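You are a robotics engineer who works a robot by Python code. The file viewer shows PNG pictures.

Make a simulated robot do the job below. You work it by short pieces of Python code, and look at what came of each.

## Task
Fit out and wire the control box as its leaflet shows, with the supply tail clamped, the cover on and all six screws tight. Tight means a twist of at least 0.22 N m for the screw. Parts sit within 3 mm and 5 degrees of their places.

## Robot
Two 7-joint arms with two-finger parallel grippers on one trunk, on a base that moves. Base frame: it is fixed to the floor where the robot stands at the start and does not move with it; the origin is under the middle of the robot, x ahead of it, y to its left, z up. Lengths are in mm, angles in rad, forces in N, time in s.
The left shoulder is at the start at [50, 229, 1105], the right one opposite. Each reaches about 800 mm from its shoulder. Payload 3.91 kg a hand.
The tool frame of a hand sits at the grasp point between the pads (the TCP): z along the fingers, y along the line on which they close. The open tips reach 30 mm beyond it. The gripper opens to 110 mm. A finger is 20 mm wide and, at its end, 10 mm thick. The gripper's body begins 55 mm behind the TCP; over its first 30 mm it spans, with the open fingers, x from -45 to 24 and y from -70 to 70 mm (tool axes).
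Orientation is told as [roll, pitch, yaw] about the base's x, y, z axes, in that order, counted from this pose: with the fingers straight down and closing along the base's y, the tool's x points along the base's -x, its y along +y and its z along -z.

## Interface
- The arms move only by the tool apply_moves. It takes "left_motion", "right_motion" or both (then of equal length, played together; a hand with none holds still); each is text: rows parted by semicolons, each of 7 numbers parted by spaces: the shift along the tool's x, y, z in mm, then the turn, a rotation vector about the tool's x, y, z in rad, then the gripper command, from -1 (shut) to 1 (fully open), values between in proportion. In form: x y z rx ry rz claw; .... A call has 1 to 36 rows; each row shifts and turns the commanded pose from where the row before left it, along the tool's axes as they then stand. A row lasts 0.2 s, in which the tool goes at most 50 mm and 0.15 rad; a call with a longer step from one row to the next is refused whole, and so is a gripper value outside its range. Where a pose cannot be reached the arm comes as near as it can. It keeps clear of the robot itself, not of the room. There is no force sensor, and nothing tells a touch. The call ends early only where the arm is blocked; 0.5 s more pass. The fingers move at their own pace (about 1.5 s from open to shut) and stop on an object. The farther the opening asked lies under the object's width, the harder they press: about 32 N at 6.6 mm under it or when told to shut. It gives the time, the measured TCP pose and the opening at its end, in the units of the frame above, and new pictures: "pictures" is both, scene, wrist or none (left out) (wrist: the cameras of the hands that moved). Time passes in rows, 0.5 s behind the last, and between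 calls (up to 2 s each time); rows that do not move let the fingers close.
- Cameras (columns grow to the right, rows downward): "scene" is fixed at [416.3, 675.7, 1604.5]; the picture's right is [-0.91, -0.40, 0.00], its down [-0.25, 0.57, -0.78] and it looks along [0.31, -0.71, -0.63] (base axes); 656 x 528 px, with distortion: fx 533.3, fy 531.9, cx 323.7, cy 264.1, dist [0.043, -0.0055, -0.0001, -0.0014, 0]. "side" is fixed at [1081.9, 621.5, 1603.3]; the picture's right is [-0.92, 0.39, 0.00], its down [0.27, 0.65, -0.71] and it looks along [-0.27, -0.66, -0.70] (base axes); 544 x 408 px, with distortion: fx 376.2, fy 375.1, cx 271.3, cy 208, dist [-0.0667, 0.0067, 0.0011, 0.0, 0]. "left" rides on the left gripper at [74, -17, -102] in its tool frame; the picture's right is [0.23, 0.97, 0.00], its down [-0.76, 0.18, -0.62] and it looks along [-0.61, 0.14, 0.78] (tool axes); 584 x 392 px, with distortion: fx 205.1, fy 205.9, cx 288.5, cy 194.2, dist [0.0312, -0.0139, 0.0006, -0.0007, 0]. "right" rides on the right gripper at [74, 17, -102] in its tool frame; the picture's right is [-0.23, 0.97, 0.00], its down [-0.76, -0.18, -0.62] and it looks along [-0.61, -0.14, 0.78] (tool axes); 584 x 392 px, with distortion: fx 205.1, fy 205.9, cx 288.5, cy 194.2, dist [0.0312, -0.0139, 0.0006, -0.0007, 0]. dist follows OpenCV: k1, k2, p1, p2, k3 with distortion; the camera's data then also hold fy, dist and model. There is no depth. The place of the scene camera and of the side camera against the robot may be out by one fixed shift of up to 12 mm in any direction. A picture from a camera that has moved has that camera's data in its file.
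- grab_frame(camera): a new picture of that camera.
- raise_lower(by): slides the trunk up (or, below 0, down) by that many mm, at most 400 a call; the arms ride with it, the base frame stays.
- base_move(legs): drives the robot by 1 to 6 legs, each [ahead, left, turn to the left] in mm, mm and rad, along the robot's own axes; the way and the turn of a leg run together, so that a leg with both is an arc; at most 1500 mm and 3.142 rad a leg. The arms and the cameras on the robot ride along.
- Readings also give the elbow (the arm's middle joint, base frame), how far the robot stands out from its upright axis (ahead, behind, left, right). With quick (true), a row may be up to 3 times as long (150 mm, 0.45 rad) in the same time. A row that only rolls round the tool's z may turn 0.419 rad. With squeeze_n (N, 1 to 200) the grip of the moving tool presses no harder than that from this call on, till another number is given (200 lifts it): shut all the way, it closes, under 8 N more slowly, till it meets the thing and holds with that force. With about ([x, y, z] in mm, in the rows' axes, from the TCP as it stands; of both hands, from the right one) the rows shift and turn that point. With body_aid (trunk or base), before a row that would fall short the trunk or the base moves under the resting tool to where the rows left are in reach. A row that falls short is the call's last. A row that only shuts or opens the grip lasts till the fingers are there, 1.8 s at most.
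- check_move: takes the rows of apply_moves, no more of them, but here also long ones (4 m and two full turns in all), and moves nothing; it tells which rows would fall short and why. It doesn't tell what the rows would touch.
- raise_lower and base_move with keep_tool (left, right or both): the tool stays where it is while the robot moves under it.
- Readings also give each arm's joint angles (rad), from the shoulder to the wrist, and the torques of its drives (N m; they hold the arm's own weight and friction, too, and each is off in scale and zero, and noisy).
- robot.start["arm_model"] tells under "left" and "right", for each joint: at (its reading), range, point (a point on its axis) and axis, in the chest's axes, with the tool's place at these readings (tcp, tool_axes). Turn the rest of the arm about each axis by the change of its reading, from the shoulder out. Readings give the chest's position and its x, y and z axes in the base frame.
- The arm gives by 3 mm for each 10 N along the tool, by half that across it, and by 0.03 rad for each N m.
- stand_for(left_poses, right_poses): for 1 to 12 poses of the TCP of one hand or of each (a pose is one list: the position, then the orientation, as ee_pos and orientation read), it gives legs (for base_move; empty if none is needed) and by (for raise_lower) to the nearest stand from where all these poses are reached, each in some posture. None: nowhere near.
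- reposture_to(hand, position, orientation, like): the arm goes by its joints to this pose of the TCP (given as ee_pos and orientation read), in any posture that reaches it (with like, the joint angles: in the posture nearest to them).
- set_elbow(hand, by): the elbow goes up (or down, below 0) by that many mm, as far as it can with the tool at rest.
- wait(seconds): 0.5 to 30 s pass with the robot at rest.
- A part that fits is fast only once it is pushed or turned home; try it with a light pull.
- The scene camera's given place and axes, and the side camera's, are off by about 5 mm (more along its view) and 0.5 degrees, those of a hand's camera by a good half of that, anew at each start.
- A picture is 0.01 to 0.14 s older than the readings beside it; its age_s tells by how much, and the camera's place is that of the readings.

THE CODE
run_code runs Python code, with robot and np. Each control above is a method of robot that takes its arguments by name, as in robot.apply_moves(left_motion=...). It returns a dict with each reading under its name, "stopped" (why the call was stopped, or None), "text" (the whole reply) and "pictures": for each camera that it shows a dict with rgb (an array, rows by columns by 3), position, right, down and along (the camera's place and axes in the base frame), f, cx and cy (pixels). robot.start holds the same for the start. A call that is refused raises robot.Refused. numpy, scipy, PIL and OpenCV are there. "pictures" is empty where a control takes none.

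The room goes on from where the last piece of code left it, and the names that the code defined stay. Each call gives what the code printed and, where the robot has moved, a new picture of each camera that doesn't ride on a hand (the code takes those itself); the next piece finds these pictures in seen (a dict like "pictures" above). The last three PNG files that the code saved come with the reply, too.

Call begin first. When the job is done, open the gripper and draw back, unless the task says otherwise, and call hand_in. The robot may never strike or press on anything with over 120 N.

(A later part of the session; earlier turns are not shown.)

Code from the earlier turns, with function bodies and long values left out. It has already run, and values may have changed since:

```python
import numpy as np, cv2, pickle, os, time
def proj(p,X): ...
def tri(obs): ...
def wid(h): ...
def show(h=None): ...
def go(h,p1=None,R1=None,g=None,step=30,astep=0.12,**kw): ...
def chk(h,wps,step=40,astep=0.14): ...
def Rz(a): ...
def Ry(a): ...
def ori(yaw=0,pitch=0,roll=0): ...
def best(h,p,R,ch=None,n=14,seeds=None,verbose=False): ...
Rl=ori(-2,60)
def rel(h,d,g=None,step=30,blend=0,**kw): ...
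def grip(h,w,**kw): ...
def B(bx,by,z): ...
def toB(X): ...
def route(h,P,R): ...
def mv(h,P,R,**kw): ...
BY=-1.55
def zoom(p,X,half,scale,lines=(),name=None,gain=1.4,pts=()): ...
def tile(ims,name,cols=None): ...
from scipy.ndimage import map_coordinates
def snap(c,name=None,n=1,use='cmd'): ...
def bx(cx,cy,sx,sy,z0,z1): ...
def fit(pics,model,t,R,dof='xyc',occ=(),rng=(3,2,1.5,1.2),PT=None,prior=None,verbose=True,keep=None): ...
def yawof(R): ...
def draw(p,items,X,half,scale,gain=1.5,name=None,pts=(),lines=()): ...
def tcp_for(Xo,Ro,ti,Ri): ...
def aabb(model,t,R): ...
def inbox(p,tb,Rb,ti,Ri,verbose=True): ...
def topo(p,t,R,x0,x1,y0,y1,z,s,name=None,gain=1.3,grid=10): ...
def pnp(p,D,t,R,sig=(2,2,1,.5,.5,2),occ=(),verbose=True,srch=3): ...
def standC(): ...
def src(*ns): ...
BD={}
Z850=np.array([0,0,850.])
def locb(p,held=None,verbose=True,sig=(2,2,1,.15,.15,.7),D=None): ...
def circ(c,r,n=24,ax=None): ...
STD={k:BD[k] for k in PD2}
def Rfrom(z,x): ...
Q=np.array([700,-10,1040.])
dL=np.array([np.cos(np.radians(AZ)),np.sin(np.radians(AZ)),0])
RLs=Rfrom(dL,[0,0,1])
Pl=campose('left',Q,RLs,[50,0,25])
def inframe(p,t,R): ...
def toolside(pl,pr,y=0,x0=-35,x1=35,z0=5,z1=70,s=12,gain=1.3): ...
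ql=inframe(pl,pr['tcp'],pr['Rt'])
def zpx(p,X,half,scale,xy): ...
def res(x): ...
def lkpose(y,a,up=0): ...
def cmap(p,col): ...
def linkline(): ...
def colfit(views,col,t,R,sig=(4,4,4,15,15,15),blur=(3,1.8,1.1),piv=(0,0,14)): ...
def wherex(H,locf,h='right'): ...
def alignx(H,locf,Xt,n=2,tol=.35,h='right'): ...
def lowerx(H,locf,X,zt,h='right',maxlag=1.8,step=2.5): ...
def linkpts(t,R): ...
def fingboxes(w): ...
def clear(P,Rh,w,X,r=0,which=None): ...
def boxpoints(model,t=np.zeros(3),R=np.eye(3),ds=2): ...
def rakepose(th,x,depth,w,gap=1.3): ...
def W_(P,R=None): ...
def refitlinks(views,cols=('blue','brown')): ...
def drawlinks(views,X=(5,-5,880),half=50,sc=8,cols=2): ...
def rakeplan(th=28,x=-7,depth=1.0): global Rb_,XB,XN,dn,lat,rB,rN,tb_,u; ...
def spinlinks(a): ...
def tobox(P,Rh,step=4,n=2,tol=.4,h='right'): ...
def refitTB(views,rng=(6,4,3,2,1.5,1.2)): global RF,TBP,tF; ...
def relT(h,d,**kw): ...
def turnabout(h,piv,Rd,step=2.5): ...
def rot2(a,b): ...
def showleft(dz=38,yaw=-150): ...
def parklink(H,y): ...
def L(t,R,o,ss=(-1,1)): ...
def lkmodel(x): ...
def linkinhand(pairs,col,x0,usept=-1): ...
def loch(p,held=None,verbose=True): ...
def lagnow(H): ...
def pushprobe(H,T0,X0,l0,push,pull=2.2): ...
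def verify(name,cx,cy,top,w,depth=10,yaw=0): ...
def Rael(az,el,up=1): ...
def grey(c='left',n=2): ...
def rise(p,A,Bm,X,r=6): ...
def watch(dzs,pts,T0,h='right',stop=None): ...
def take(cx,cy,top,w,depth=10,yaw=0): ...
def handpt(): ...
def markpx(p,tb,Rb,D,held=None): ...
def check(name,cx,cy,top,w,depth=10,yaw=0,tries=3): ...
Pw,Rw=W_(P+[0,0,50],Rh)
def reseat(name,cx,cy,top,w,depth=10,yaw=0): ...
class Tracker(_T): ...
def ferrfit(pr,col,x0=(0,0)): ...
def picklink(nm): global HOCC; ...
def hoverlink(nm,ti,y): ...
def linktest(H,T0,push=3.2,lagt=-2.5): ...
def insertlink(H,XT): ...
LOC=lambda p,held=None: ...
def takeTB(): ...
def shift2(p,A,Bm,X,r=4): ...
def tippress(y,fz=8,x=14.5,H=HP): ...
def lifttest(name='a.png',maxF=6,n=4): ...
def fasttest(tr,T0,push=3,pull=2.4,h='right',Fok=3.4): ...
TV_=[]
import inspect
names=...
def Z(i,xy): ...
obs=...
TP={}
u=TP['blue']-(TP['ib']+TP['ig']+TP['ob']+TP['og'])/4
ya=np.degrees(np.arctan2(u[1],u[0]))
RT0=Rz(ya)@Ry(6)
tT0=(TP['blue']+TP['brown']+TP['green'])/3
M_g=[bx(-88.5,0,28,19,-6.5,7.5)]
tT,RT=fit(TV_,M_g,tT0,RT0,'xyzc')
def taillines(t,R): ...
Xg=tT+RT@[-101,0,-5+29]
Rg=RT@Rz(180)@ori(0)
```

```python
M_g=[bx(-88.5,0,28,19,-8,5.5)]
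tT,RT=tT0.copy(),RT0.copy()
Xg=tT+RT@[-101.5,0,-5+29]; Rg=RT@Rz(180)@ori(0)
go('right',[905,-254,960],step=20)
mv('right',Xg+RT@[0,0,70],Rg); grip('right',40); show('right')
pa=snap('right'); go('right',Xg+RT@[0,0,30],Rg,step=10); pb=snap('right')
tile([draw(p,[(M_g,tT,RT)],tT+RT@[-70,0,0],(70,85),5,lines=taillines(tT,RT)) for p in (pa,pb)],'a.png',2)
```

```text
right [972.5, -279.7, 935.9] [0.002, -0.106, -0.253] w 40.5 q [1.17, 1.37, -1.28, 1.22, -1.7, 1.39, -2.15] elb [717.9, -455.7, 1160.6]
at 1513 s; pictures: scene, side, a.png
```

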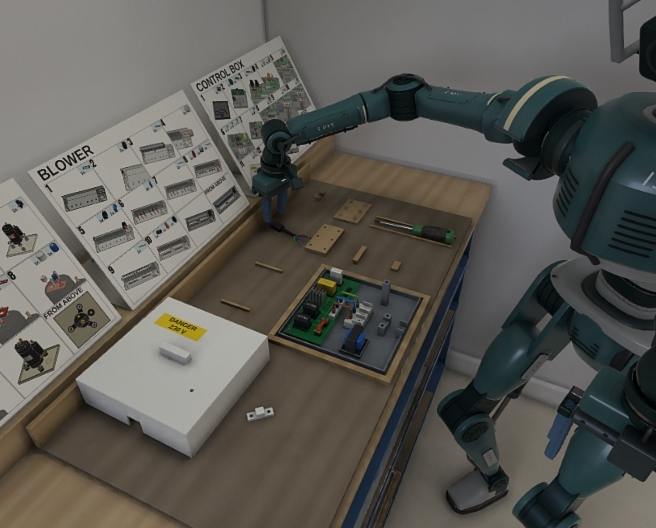

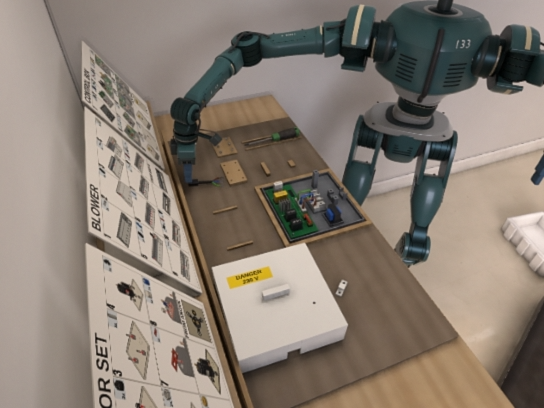

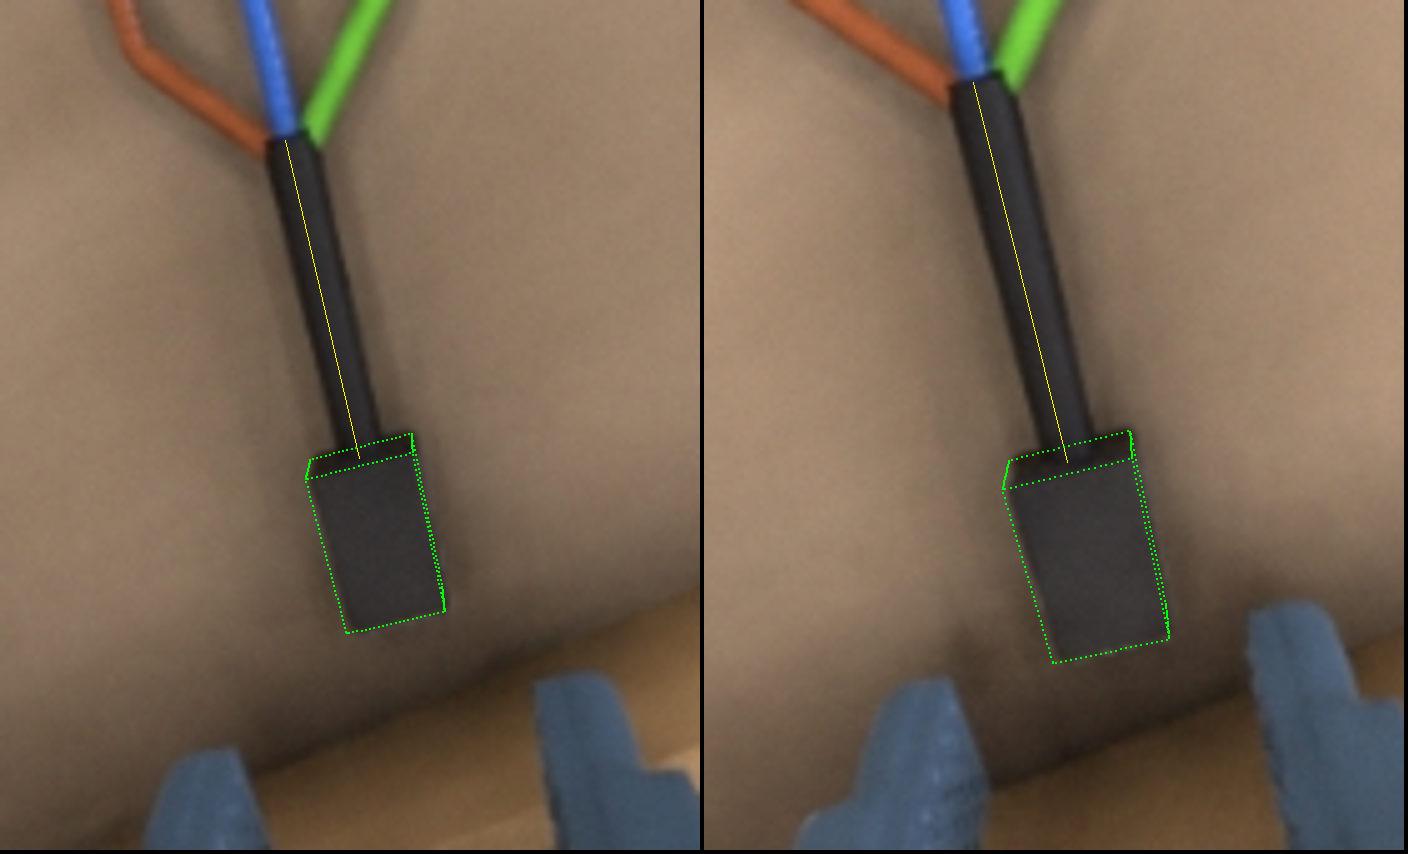

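```python
tT,RT=fit([pa,pb],M_g,tT,RT,'xyc'); print(tT,yawof(RT))
Xg=tT+RT@[-101.5,0,-6+29]; Rg=RT@Rz(180)@ori(0)
grip('right',32); go('right',Xg+RT@[0,0,10],Rg,step=8); go('right',Xg,Rg,step=4); p0=snap('right')
grip('right',0,squeeze_n=200); print(wid('right')); p1=snap('right')
rel('right',[0,0,15],step=4); p2=snap('right')
ti=p1['Rt'].T@(tT-p1['tcp']); Ri=p1['Rt'].T@RT
tile([draw(p,[(M_g,p['tcp']+p['Rt']@ti,p['Rt']@Ri)],p['tcp']+p['Rt']@[25,0,25],(60,90),5,lines=taillines(p['tcp']+p['Rt']@ti,p['Rt']@Ri)) for p in (p0,p1,p2)],'a.png',3)
```

```text
fit t [ 883.72 -255.45  831.62] n 185 / 296 res 0.26
[ 883.71780507 -255.44942222  831.61752867] 165.5675630181345
18.6
at 1517 s; pictures: scene, side, a.png
```

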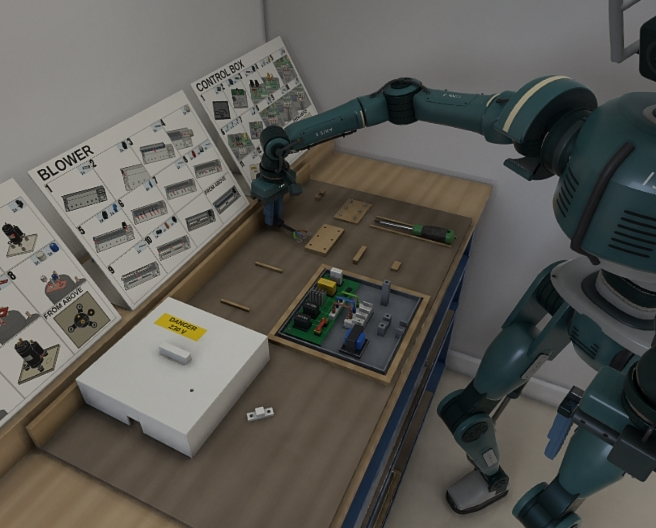

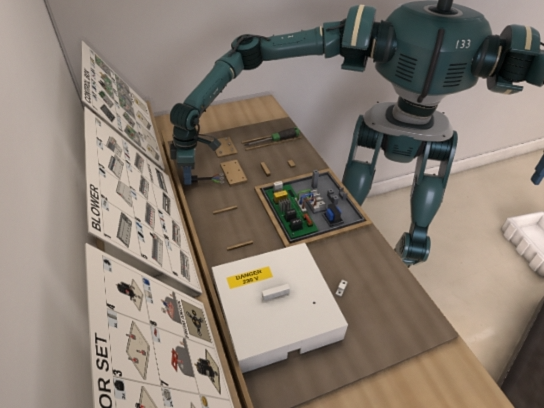

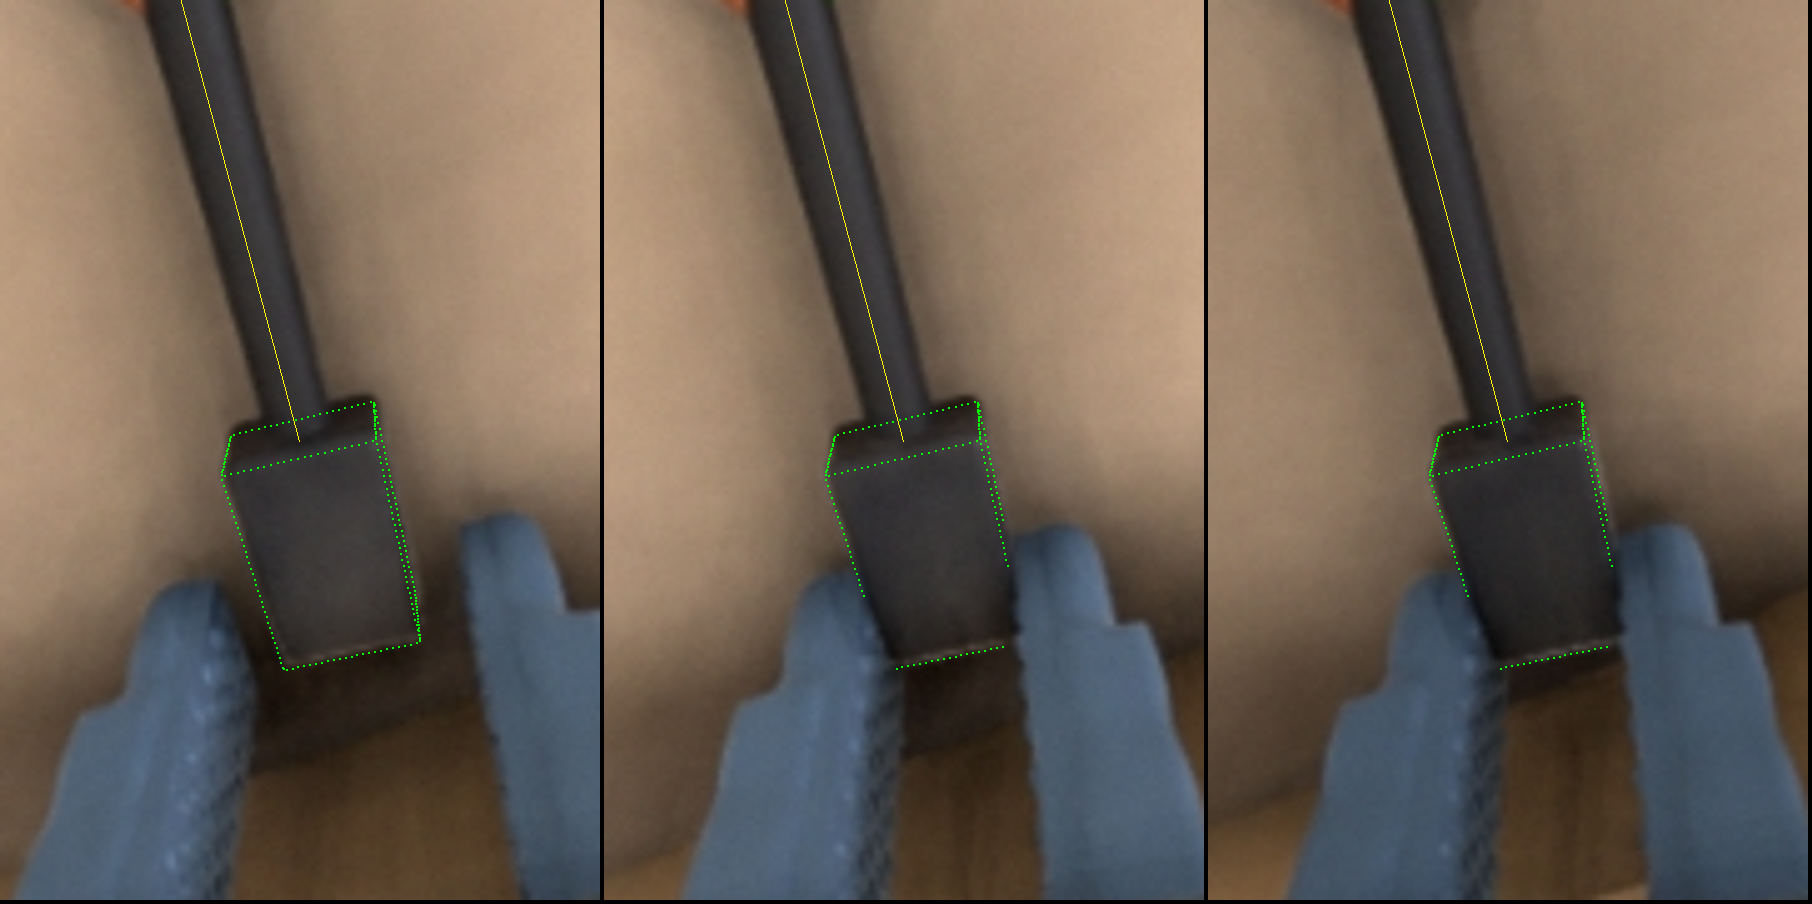

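```python
go('right',[950,-275,1000],step=15)
mv('right',[860,-250,1030],ori(-60)); show('right')
standC()
print(Q,Pl,dL,RLs.round(2))
```

```text
right [860.1, -251.1, 1030.6] [-0.003, 0.002, -1.048] w 18.6 q [1.23, 1.54, -1.12, 1.7, -1.57, 1.68, -1.05] elb [692.2, -496.9, 1187.1]
!! dev right [-1.8 -1.2  3.2] [-0.02  0.24  0.07]
left [565.4, 318.1, 1108.2] [0.0, 0.001, 0.583] w 110.0 q [1.62, 1.08, -1.27, 1.87, -1.44, 1.89, -1.98] elb [318.6, 457.8, 1200.2]
right [730.9, -137.8, 1042.3] [-0.004, -0.001, -1.691] w 18.6 q [1.48, 0.69, -1.3, 1.69, -1.61, 1.79, -0.24] elb [608.8, -403.1, 1169.3]
t 1527.4 base [227.0, -71.5, 0.227] chest [223.5, -70.6, 1186.5] out [545.0, 295.0, 562.0, 480.0]
[ 700.  -10. 1040.] [687.5         11.65063509 990.        ] [ 0.5       -0.8660254  0.       ] [[ 0.   -0.87  0.5 ]
 [ 0.   -0.5  -0.87]
 [ 1.    0.    0.  ]]
at 1527 s; pictures: scene, side
```

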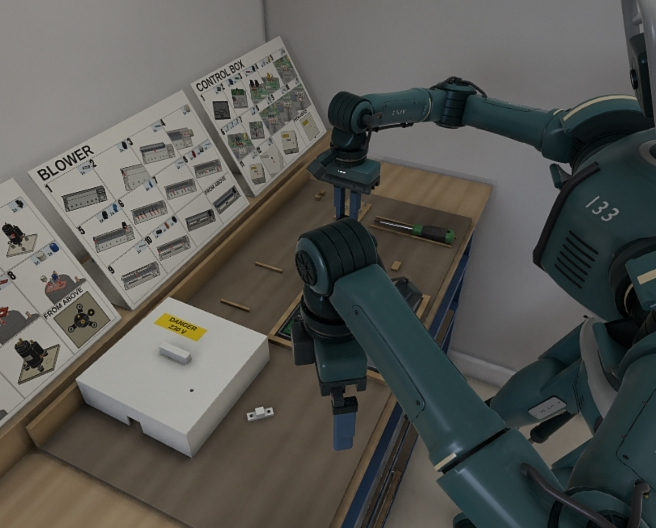

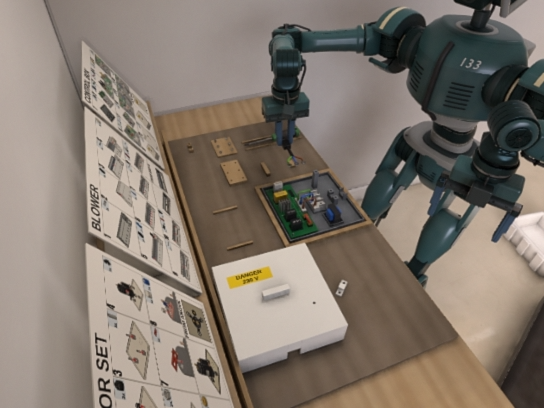

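```python
HTail=(M_g,ti,Ri); print(ti.round(2),Ri.round(3))
mv('left',[600,230,1100],ori(120)); mv('left',Pl-dL*150+[0,0,60],RLs); show('left')
Rr=ori(-150); mv('right',Q+[0,0,38]-Rr[:,0]*60,Rr)
go('left',Pl+[0,0,8],RLs,step=25); pl=snap('left'); pr=snap('right')
def held(pr,H): return pr['tcp']+pr['Rt']@H[1],pr['Rt']@H[2]
t_,R_=held(pr,HTail)
draw(pl,[(M_g,t_,R_)],t_+R_@[-50,0,5],(150,70),5,lines=taillines(t_,R_),name='a.png')
```

```text
[101.77   0.07  23.35] [[ 1.    -0.    -0.001]
 [-0.    -1.     0.001]
 [-0.001 -0.001 -1.   ]]
left [613.6, 140.7, 1049.7] [1.26, 1.567, -2.924] w 110.0 q [0.58, 1.1, -0.86, 2.02, -0.42, 0.5, -1.6] elb [253.4, 446.8, 1064.4]
at 1538 s; pictures: scene, side, a.png
```

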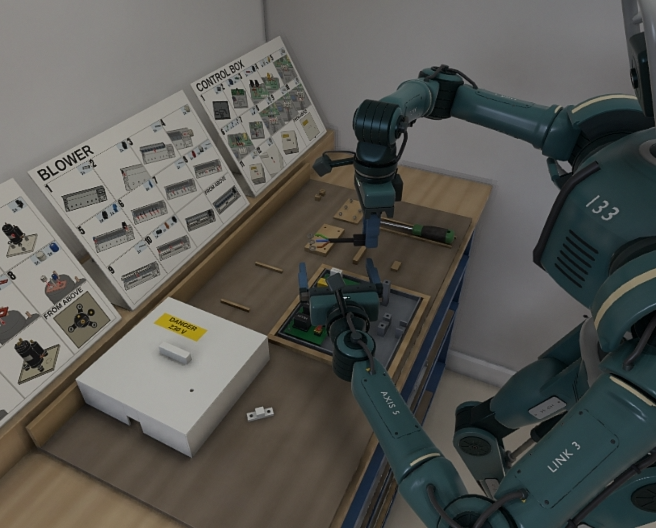

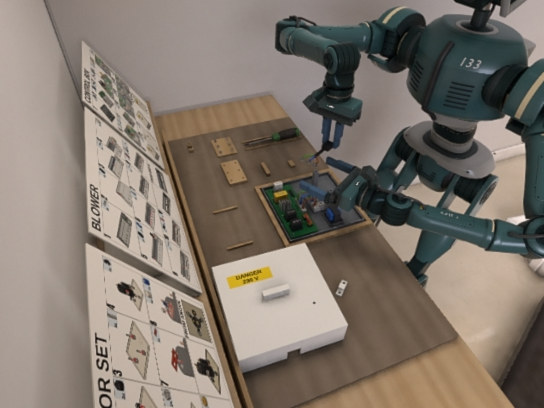

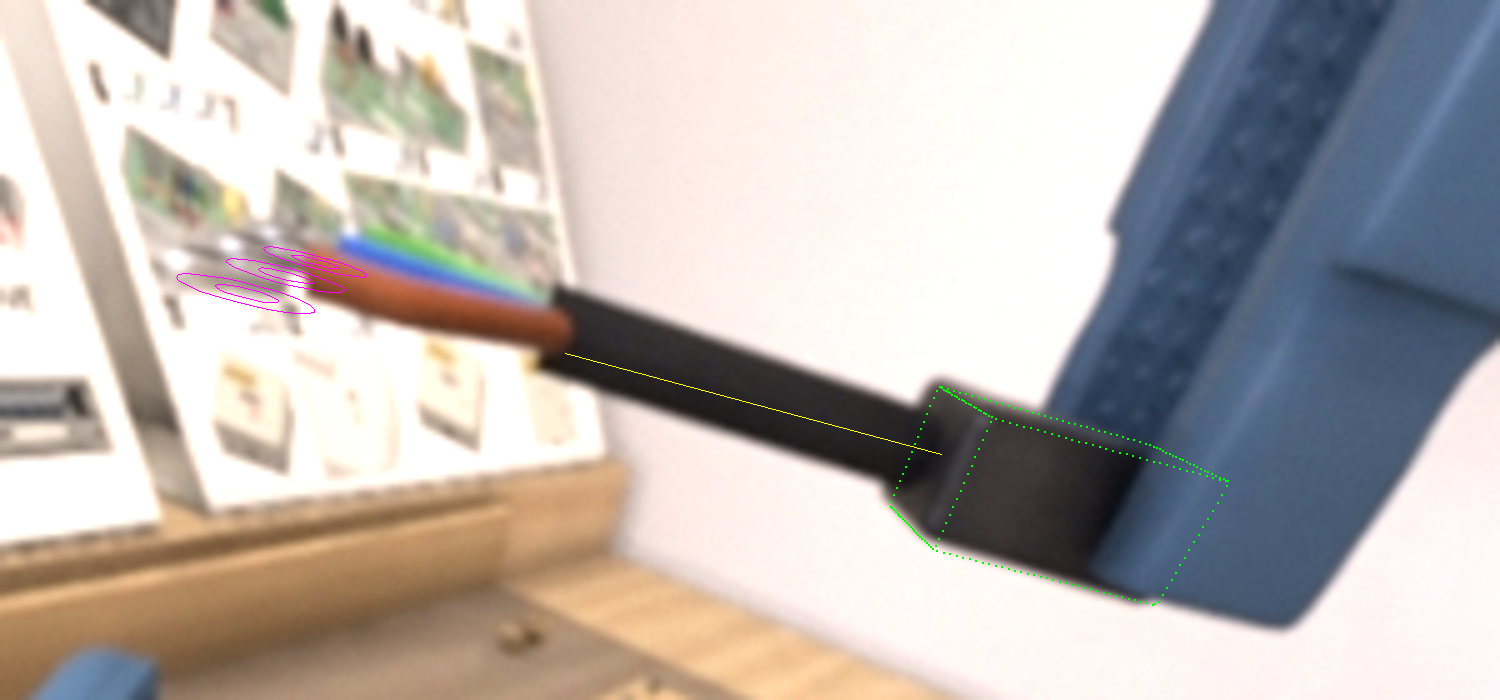

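```python
im1=toolside(pl,pr,0,-15,115,5,45,12,gain=1.0)
go('left',Pl-dL*40+[0,0,8],RLs,step=20)
rel('right',[0,0,-0],step=5)
go('left',Pl-dL*60+[0,0,70],RLs,step=20); pl2=snap('left'); pr2=snap('right')
t_,R_=held(pr2,HTail)
im2=draw(pl2,[(M_g,t_,R_)],t_+R_@[-50,0,5],(98,45),8,lines=taillines(t_,R_),gain=1.1)
im1.save('a.png'); im2.save('b.png')
```

```text
at 1540 s; pictures: scene, side, a.png, b.png
```

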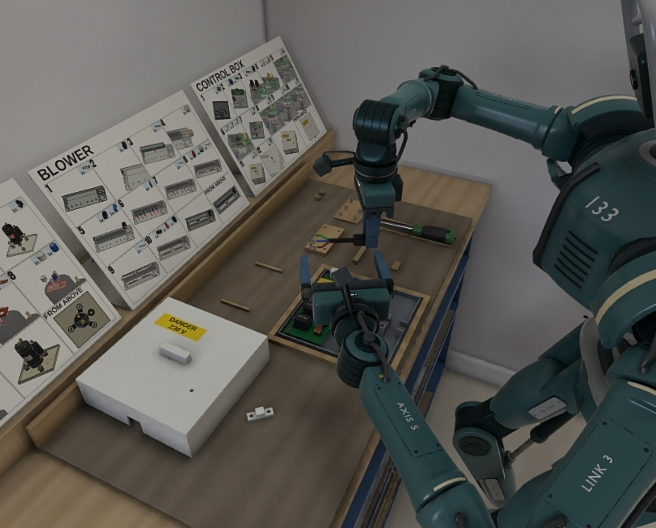

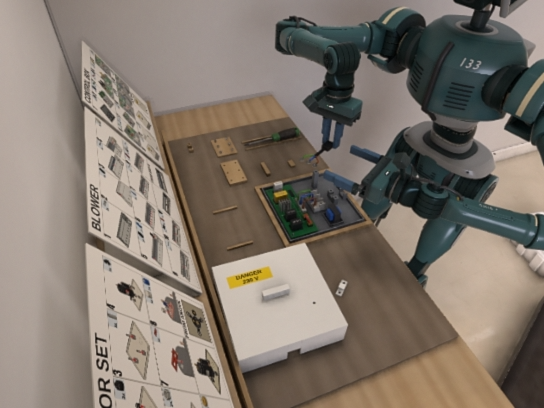

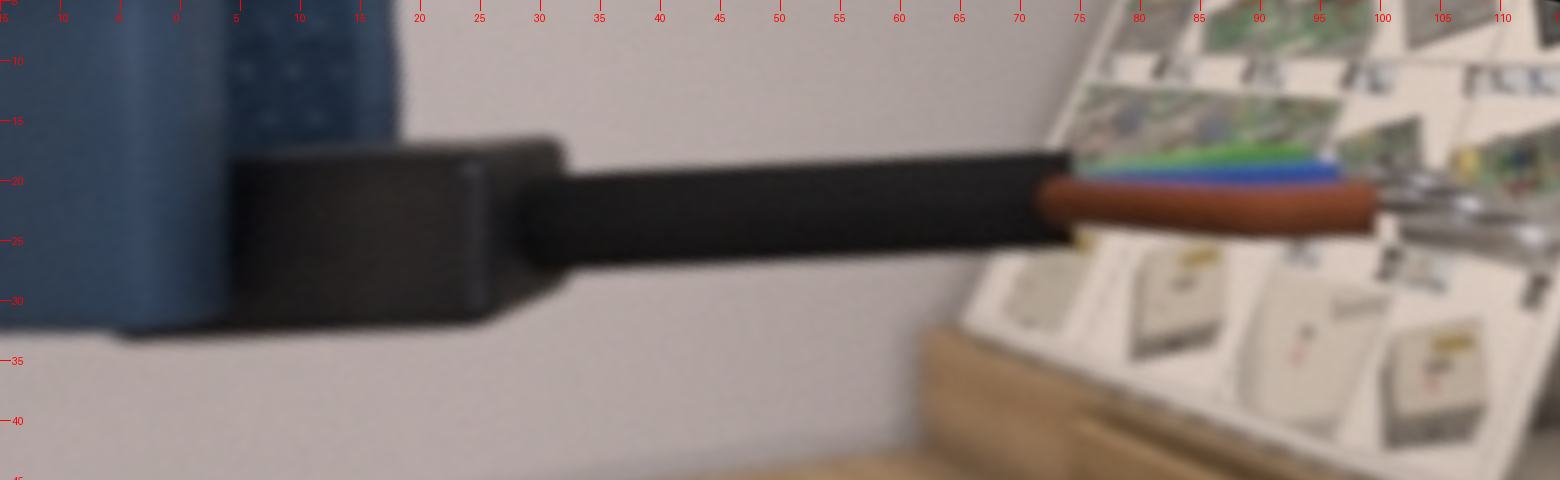

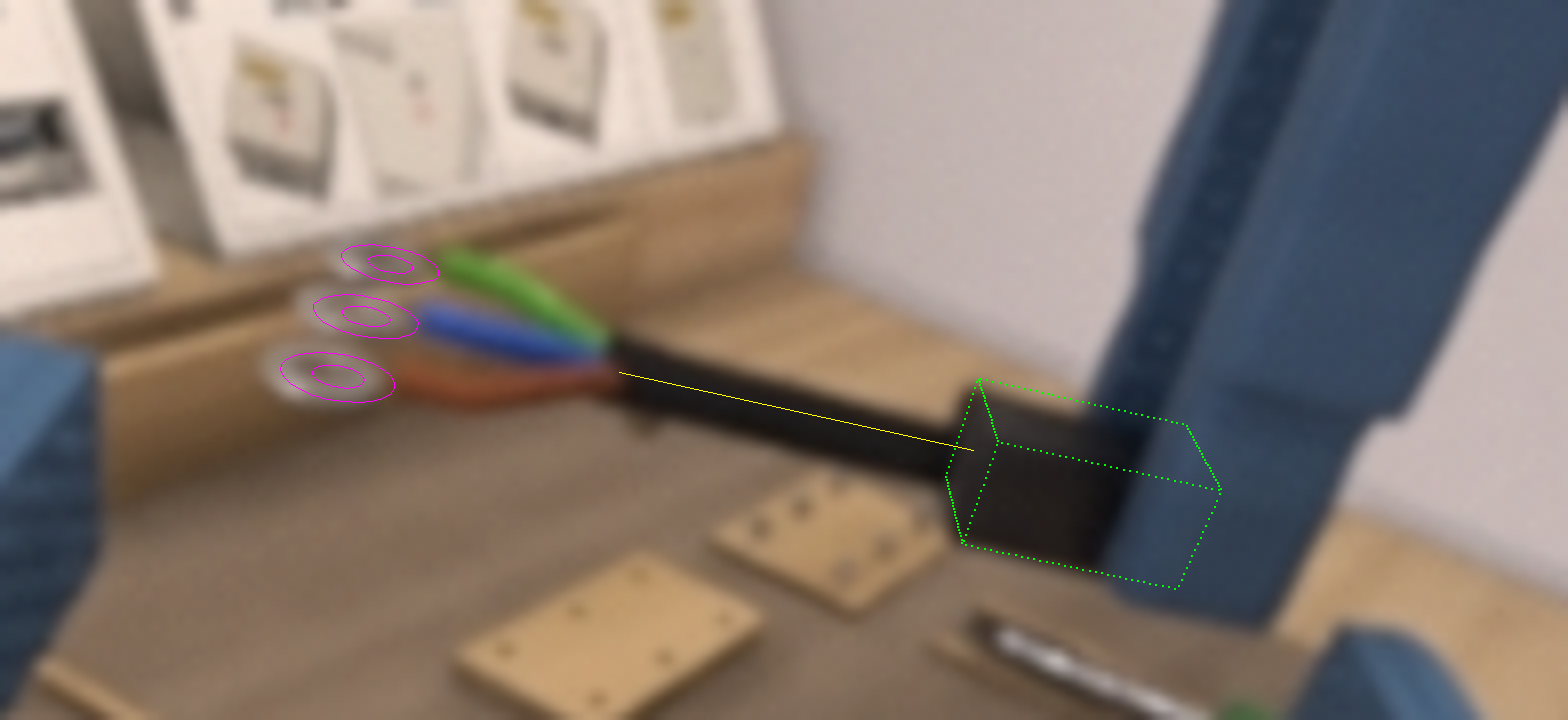

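```python
a=np.radians(2.7)
Ri=np.array([[np.cos(a),0,-np.sin(a)],[0,-1,0],[-np.sin(a),0,-np.cos(a)]]).T; ti=np.array([102.5,0.25,21.2])
M_g=[bx(-89,0,28,19.6,-6.3,7.2)]
def taillines(t,R):
    return [(circ([0,y,0],r)@R.T+t,(255,0,255)) for y in(-18,0,18) for r in(2.75,6)]+[(np.array([[-29,y,1],[-75,y,1.]])@R.T+t,(255,255,0)) for y in(-3.7,3.7)]
HTail=(M_g,ti,Ri); XT=np.array([-22.1,0.2,854.7])
go('left',Pl-dL*150+[0,0,60],RLs,step=25)
P,R=tcp_for(B(*XT),Rz(BY),ti,Ri); print(P,R.round(3))
mv('right',[P[0],P[1],1000],R); go('right',P+[0,0,35],R,step=15); show('right')
p=snap('right'); tb,Rb=locb(p,HTail,True,D={**BD,**STD}); print(inbox(p,tb,Rb,ti,Ri))
t_,R_=held(p,HTail)
draw(p,[(M_g,t_,R_)],t_+R_@[-70,0,0],(200,150),4,lines=taillines(t_,R_),name='a.png'); print(list(STD),list(BD))
```

```text
[556.46437262 -49.51119154 880.70487655] [[ 0.999 -0.027 -0.047]
 [-0.027 -1.     0.001]
 [-0.047  0.    -0.999]]
right [556.4, -47.8, 915.5] [0.002, -0.048, 3.113] w 18.6 q [1.36, 0.48, -1.66, 2.06, -1.78, 1.48, 1.85] elb [623.2, -343.7, 1132.6]
pnp 2 marks, shift [-0.59  0.2   1.09  0.01  0.04  0.64] max res 0.38 []
part in box [-21.61   1.23 888.47] rot [-0.04 -0.02 -0.68]
(array([-21.61448233,   1.22606789, 888.46835897]), array([[ 0.99992846,  0.01195461, -0.00039417],
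       [-0.01195435,  0.99992833,  0.00066044],
       [ 0.00040203, -0.00065568,  0.9999997 ]]))
['h3', 'd1', 'd2', 'd3', 'd4', 'd5', 'd6', 'd7', 'e0', 'e1', 'e2', 'e3', 'e4', 'e5', 'e6', 'e7', 'cl', 'cr', 'cp', 'h1', 'h2'] ['h1', 'h2', 'h3', 'd1', 'd2', 'd3', 'd4', 'd5', 'd6', 'd7', 'e0', 'e1', 'e2', 'e3', 'e4', 'e5', 'e6', 'e7', 'w0', 's0', 'w1', 's1', 'w2', 's2']
at 1545 s; pictures: scene, side, a.png
```

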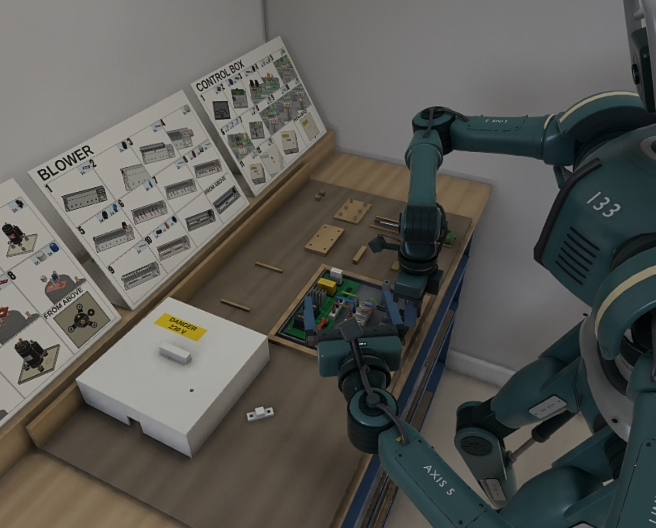

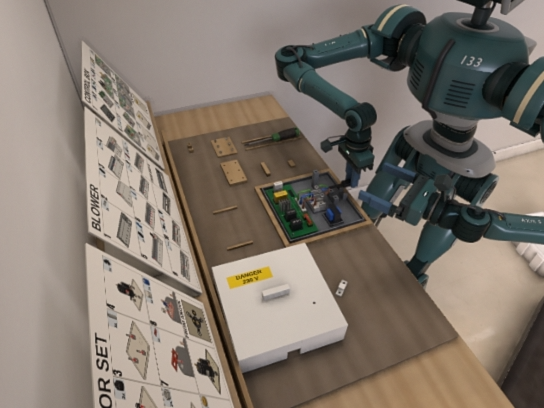

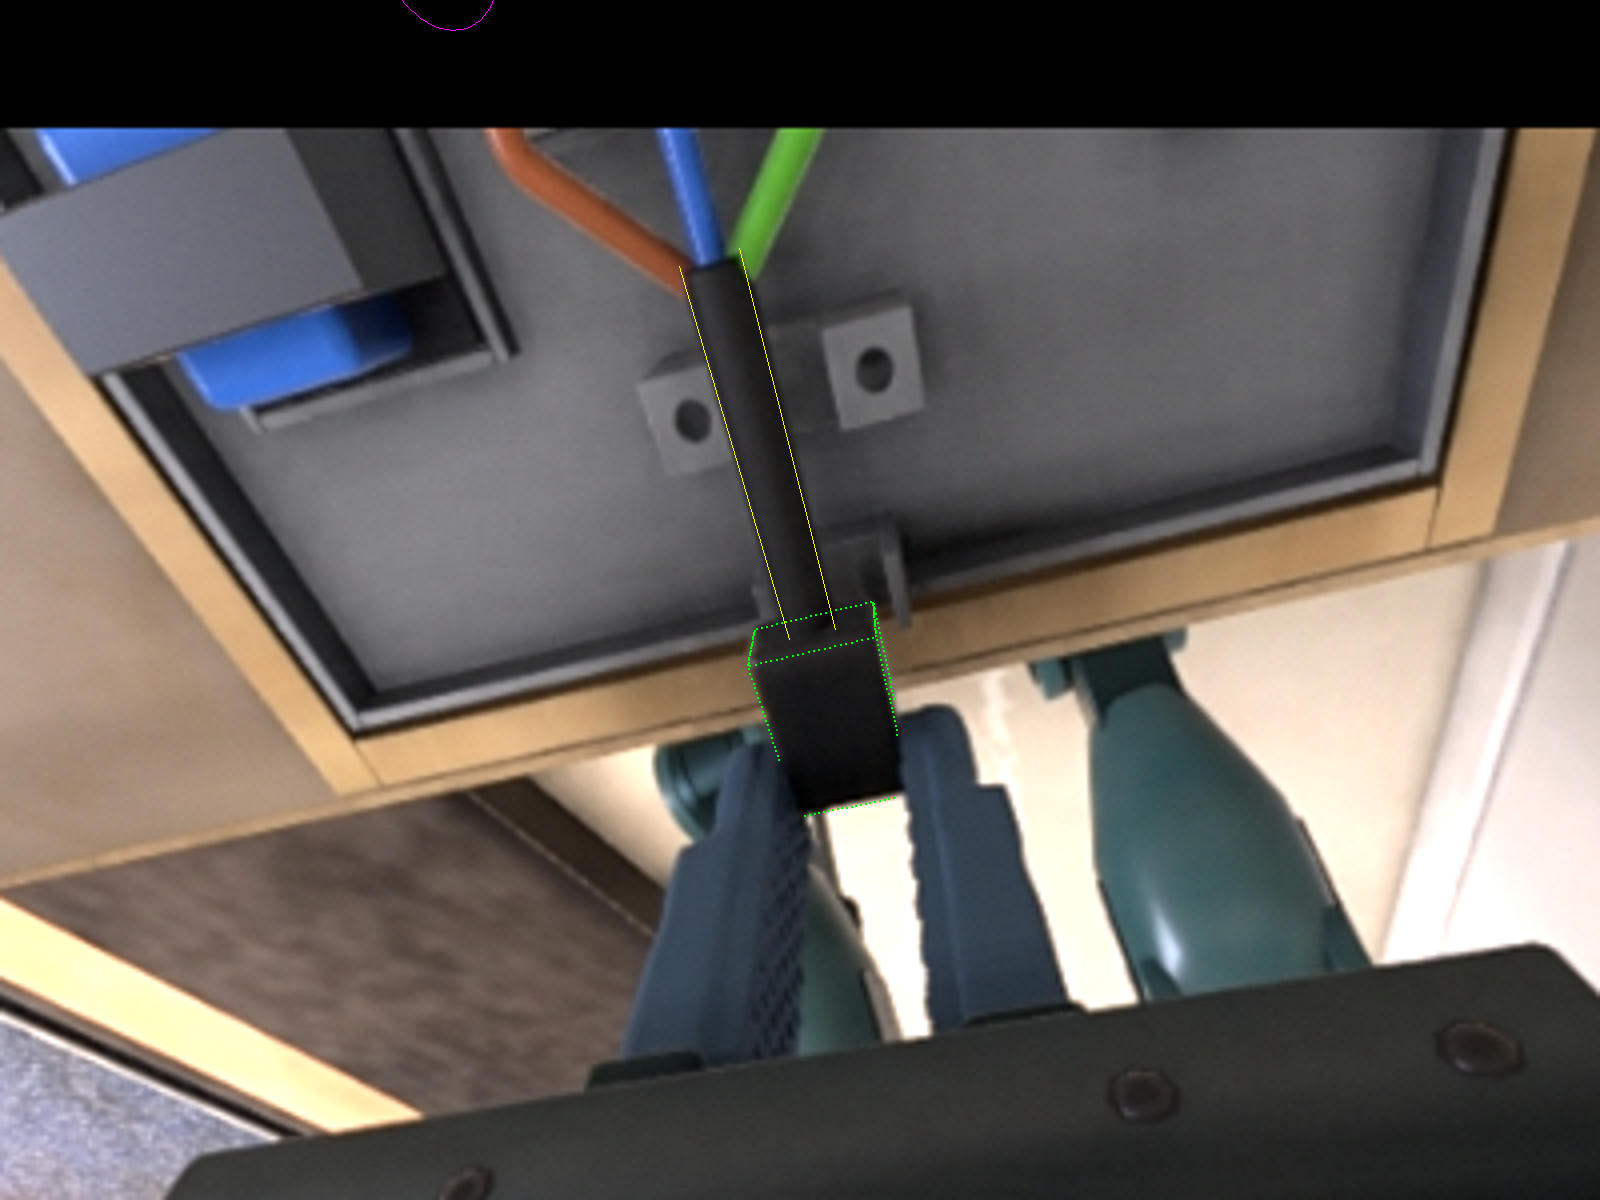

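```python
p=snap('right'); t_,R_=held(p,HTail)
im1=topo(p,t_,R_,-80,10,-25,25,1,14,gain=1.6,grid=5)
tf=(TP['blue']+TP['brown']+TP['green'])/3; Rf=Rz(165.4)@Ry(3.3)
im2=topo(TV_[0],tf,Rf,-80,10,-25,25,0.5,14,gain=1.6,grid=5)
tile([im1,im2],'a.png',2)
```

```text
at 1545 s; pictures: a.png
```

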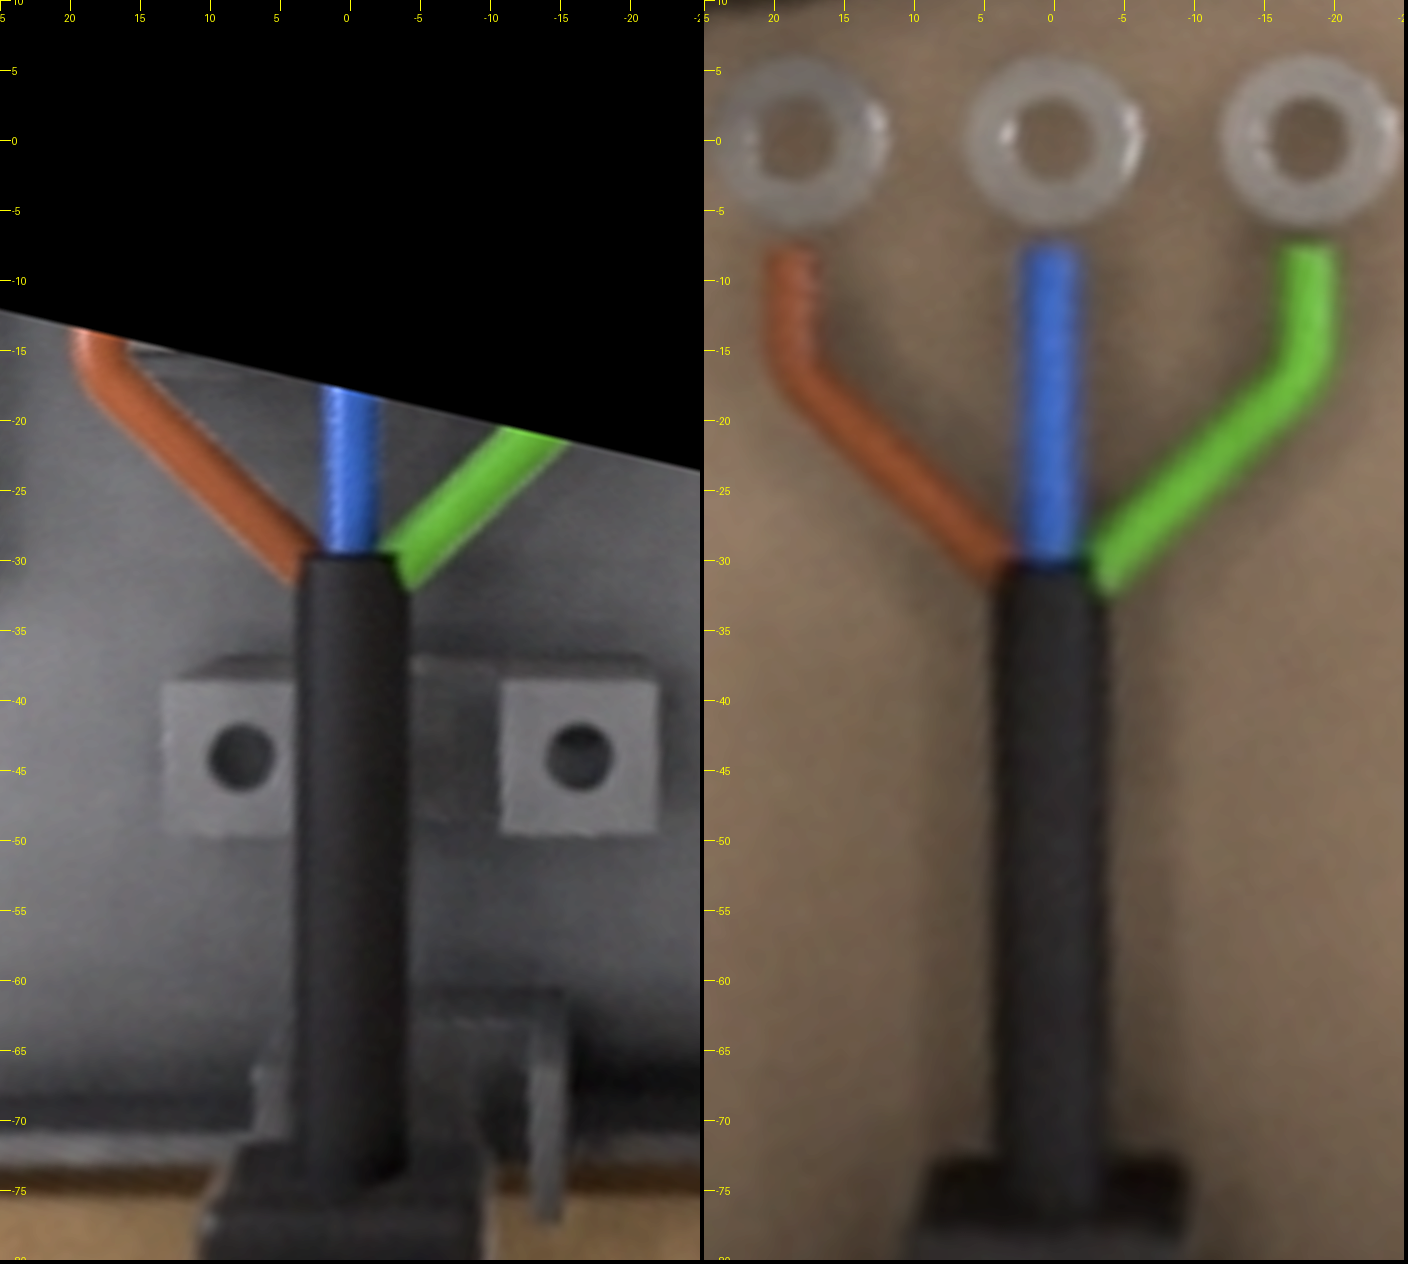

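```python
ti=np.array([103.3,0.45,21.2]); HTail=(M_g,ti,Ri)
def rimyaw(p):
    # direction of the near rim's top face in the picture, against the nominal box axes
    q=inframe(p,B(0,0,0)*[1,1,0],Rz(BY)); out=[]
    for y in(-90,-70,-50,-30,30,50,70,90):
        xs=np.arange(-116,-101,.1); v=np.mean([map_coordinates(grey(p).astype(float) if not isinstance(grey(p),tuple) else grey(p)[0],proj(q,np.c_[xs,0*xs+y+dy,0*xs+848.5])[:,::-1].T,order=1) for dy in np.arange(-6,7,1.)],0)
        g=np.gradient(v); m=(xs>-109)&(xs<-103); i=np.argmin(np.where(m,g,1e9)); w=np.clip(-g[i-12:i+13],0,None)**2; out.append((y,(w*xs[i-12:i+13]).sum()/w.sum()))
    out=np.array(out); k=np.polyfit(out[:,0],out[:,1],1); print(out[:,1].round(2)); return -np.degrees(k[0])
def tailnow():
    p=snap('right'); dy=rimyaw(p)
    occ=aabb(M_g,toB(p['tcp']+p['Rt']@ti)-Z850,np.eye(3))
    t,R=pnp(p,{k:STD[k] for k in('cl','cr')},B(0,0,850),Rz(BY+dy),sig=(2,2,.7,.05,.05,.05),occ=occ); tb=t-R@Z850
    X,Rr=inbox(p,tb,R,ti,Ri); p['box']=(tb,R); return p,X,Rr
rel('right',[0,0,-19],step=5)
p,X,Rr=tailnow()
Rl=Rael(-80,12); cam=B(-45,165,1000); Pw=cam-Rl@[74,-17,-102]; print(Pw); mv('left',Pw-Rl[:,2]*60+[0,0,40],Rl); go('left',Pw,Rl,step=15)
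pl=snap('left'); tb,Rb=locb(pl,None,True,D={**BD,**STD}); ql=inframe(pl,tb,Rb)
zoom(ql,[-30,0,860],(70,50),10,lines=taillines(X,Rr)+[(circ([-22.1,y+.2,854.2],2.7),(0,255,0)) for y in(-18,0,18)],name='a.png',gain=1.2)
```

```text
Traceback (most recent call last):
  File "code206", line 16, in <module>
    p,X,Rr=tailnow()
           ~~~~~~~^^
  File "code206", line 11, in tailnow
    p=snap('right'); dy=rimyaw(p)
                        ~~~~~~^^^
  File "code206", line 7, in rimyaw
    xs=np.arange(-116,-101,.1); v=np.mean([map_coordinates(grey(p).astype(float) if not isinstance(grey(p),tuple) else grey(p)[0],proj(q,np.c_[xs,0*xs+y+dy,0*xs+848.5])[:,::-1].T,order=1) for dy in np.arange(-6,7,1.)],0)
                                                                                                   ~~~~^^^
  File "code170", line 1, in grey
    def grey(c='left',n=2): return np.mean([snap(c)['rgb'].astype(np.float32) for i in range(n)],0)
                                            ~~~~^^^
Refused: Expecting ',' delimiter: line 1 column 200001 (char 200000)
at 1546 s; pictures: scene, side
```

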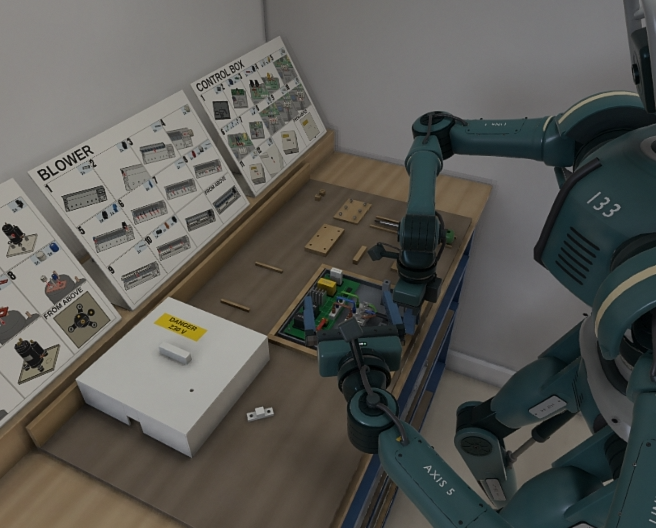

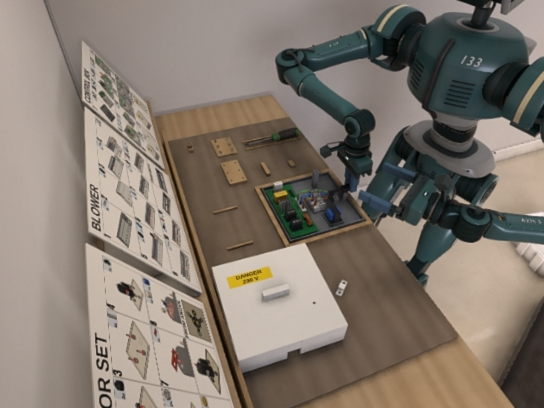

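```python
def rimyaw(p):
    q=inframe(p,B(0,0,0)*[1,1,0],Rz(BY)); out=[]; G=p['rgb'].astype(float)[...,2]
    for y in(-90,-70,-50,-30,30,50,70,90):
        xs=np.arange(-116,-99,.1); v=np.mean([map_coordinates(G,proj(q,np.c_[xs,0*xs+y+dy,0*xs+848.5])[:,::-1].T,order=1) for dy in np.arange(-6,7,1.)],0)
        g=np.gradient(v); m=(xs>-109)&(xs<-103); i=np.argmin(np.where(m,g,1e9)); w=np.clip(-g[i-12:i+13],0,None)**2; out.append((y,(w*xs[i-12:i+13]).sum()/w.sum()))
    out=np.array(out); k=np.polyfit(out[:,0],out[:,1],1); print(out[:,1].round(2)); return -np.degrees(k[0])
p,X,Rr=tailnow()
Rl=Rael(-80,12); cam=B(-45,165,1000); Pw=cam-Rl@[74,-17,-102]; print(Pw); mv('left',Pw-Rl[:,2]*60+[0,0,40],Rl); go('left',Pw,Rl,step=15)
pl=snap('left'); tb,Rb=locb(pl,None,True,D={**BD,**STD}); ql=inframe(pl,tb,Rb)
zoom(ql,[-30,0,860],(70,50),10,lines=taillines(X,Rr)+[(circ([-22.1,y+.2,854.2],2.7),(0,255,0)) for y in(-18,0,18)],name='a.png',gain=1.2)
```

```text
[-108.42 -108.46 -108.53 -108.52 -108.51 -108.6  -108.66 -108.68]
pnp 2 marks, shift [-0.69 -1.51  0.55  0.    0.    0.01] max res 0.51 []
part in box [-20.34   1.74 870.13] rot [-0.03 -0.01 -0.13]
[637.2858446   26.79996355 906.41008508]
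pnp 2 marks, shift [-0.32  0.32  0.06 -0.    0.01  0.16] max res 0.03 []
at 1549 s; pictures: scene, side, a.png
```

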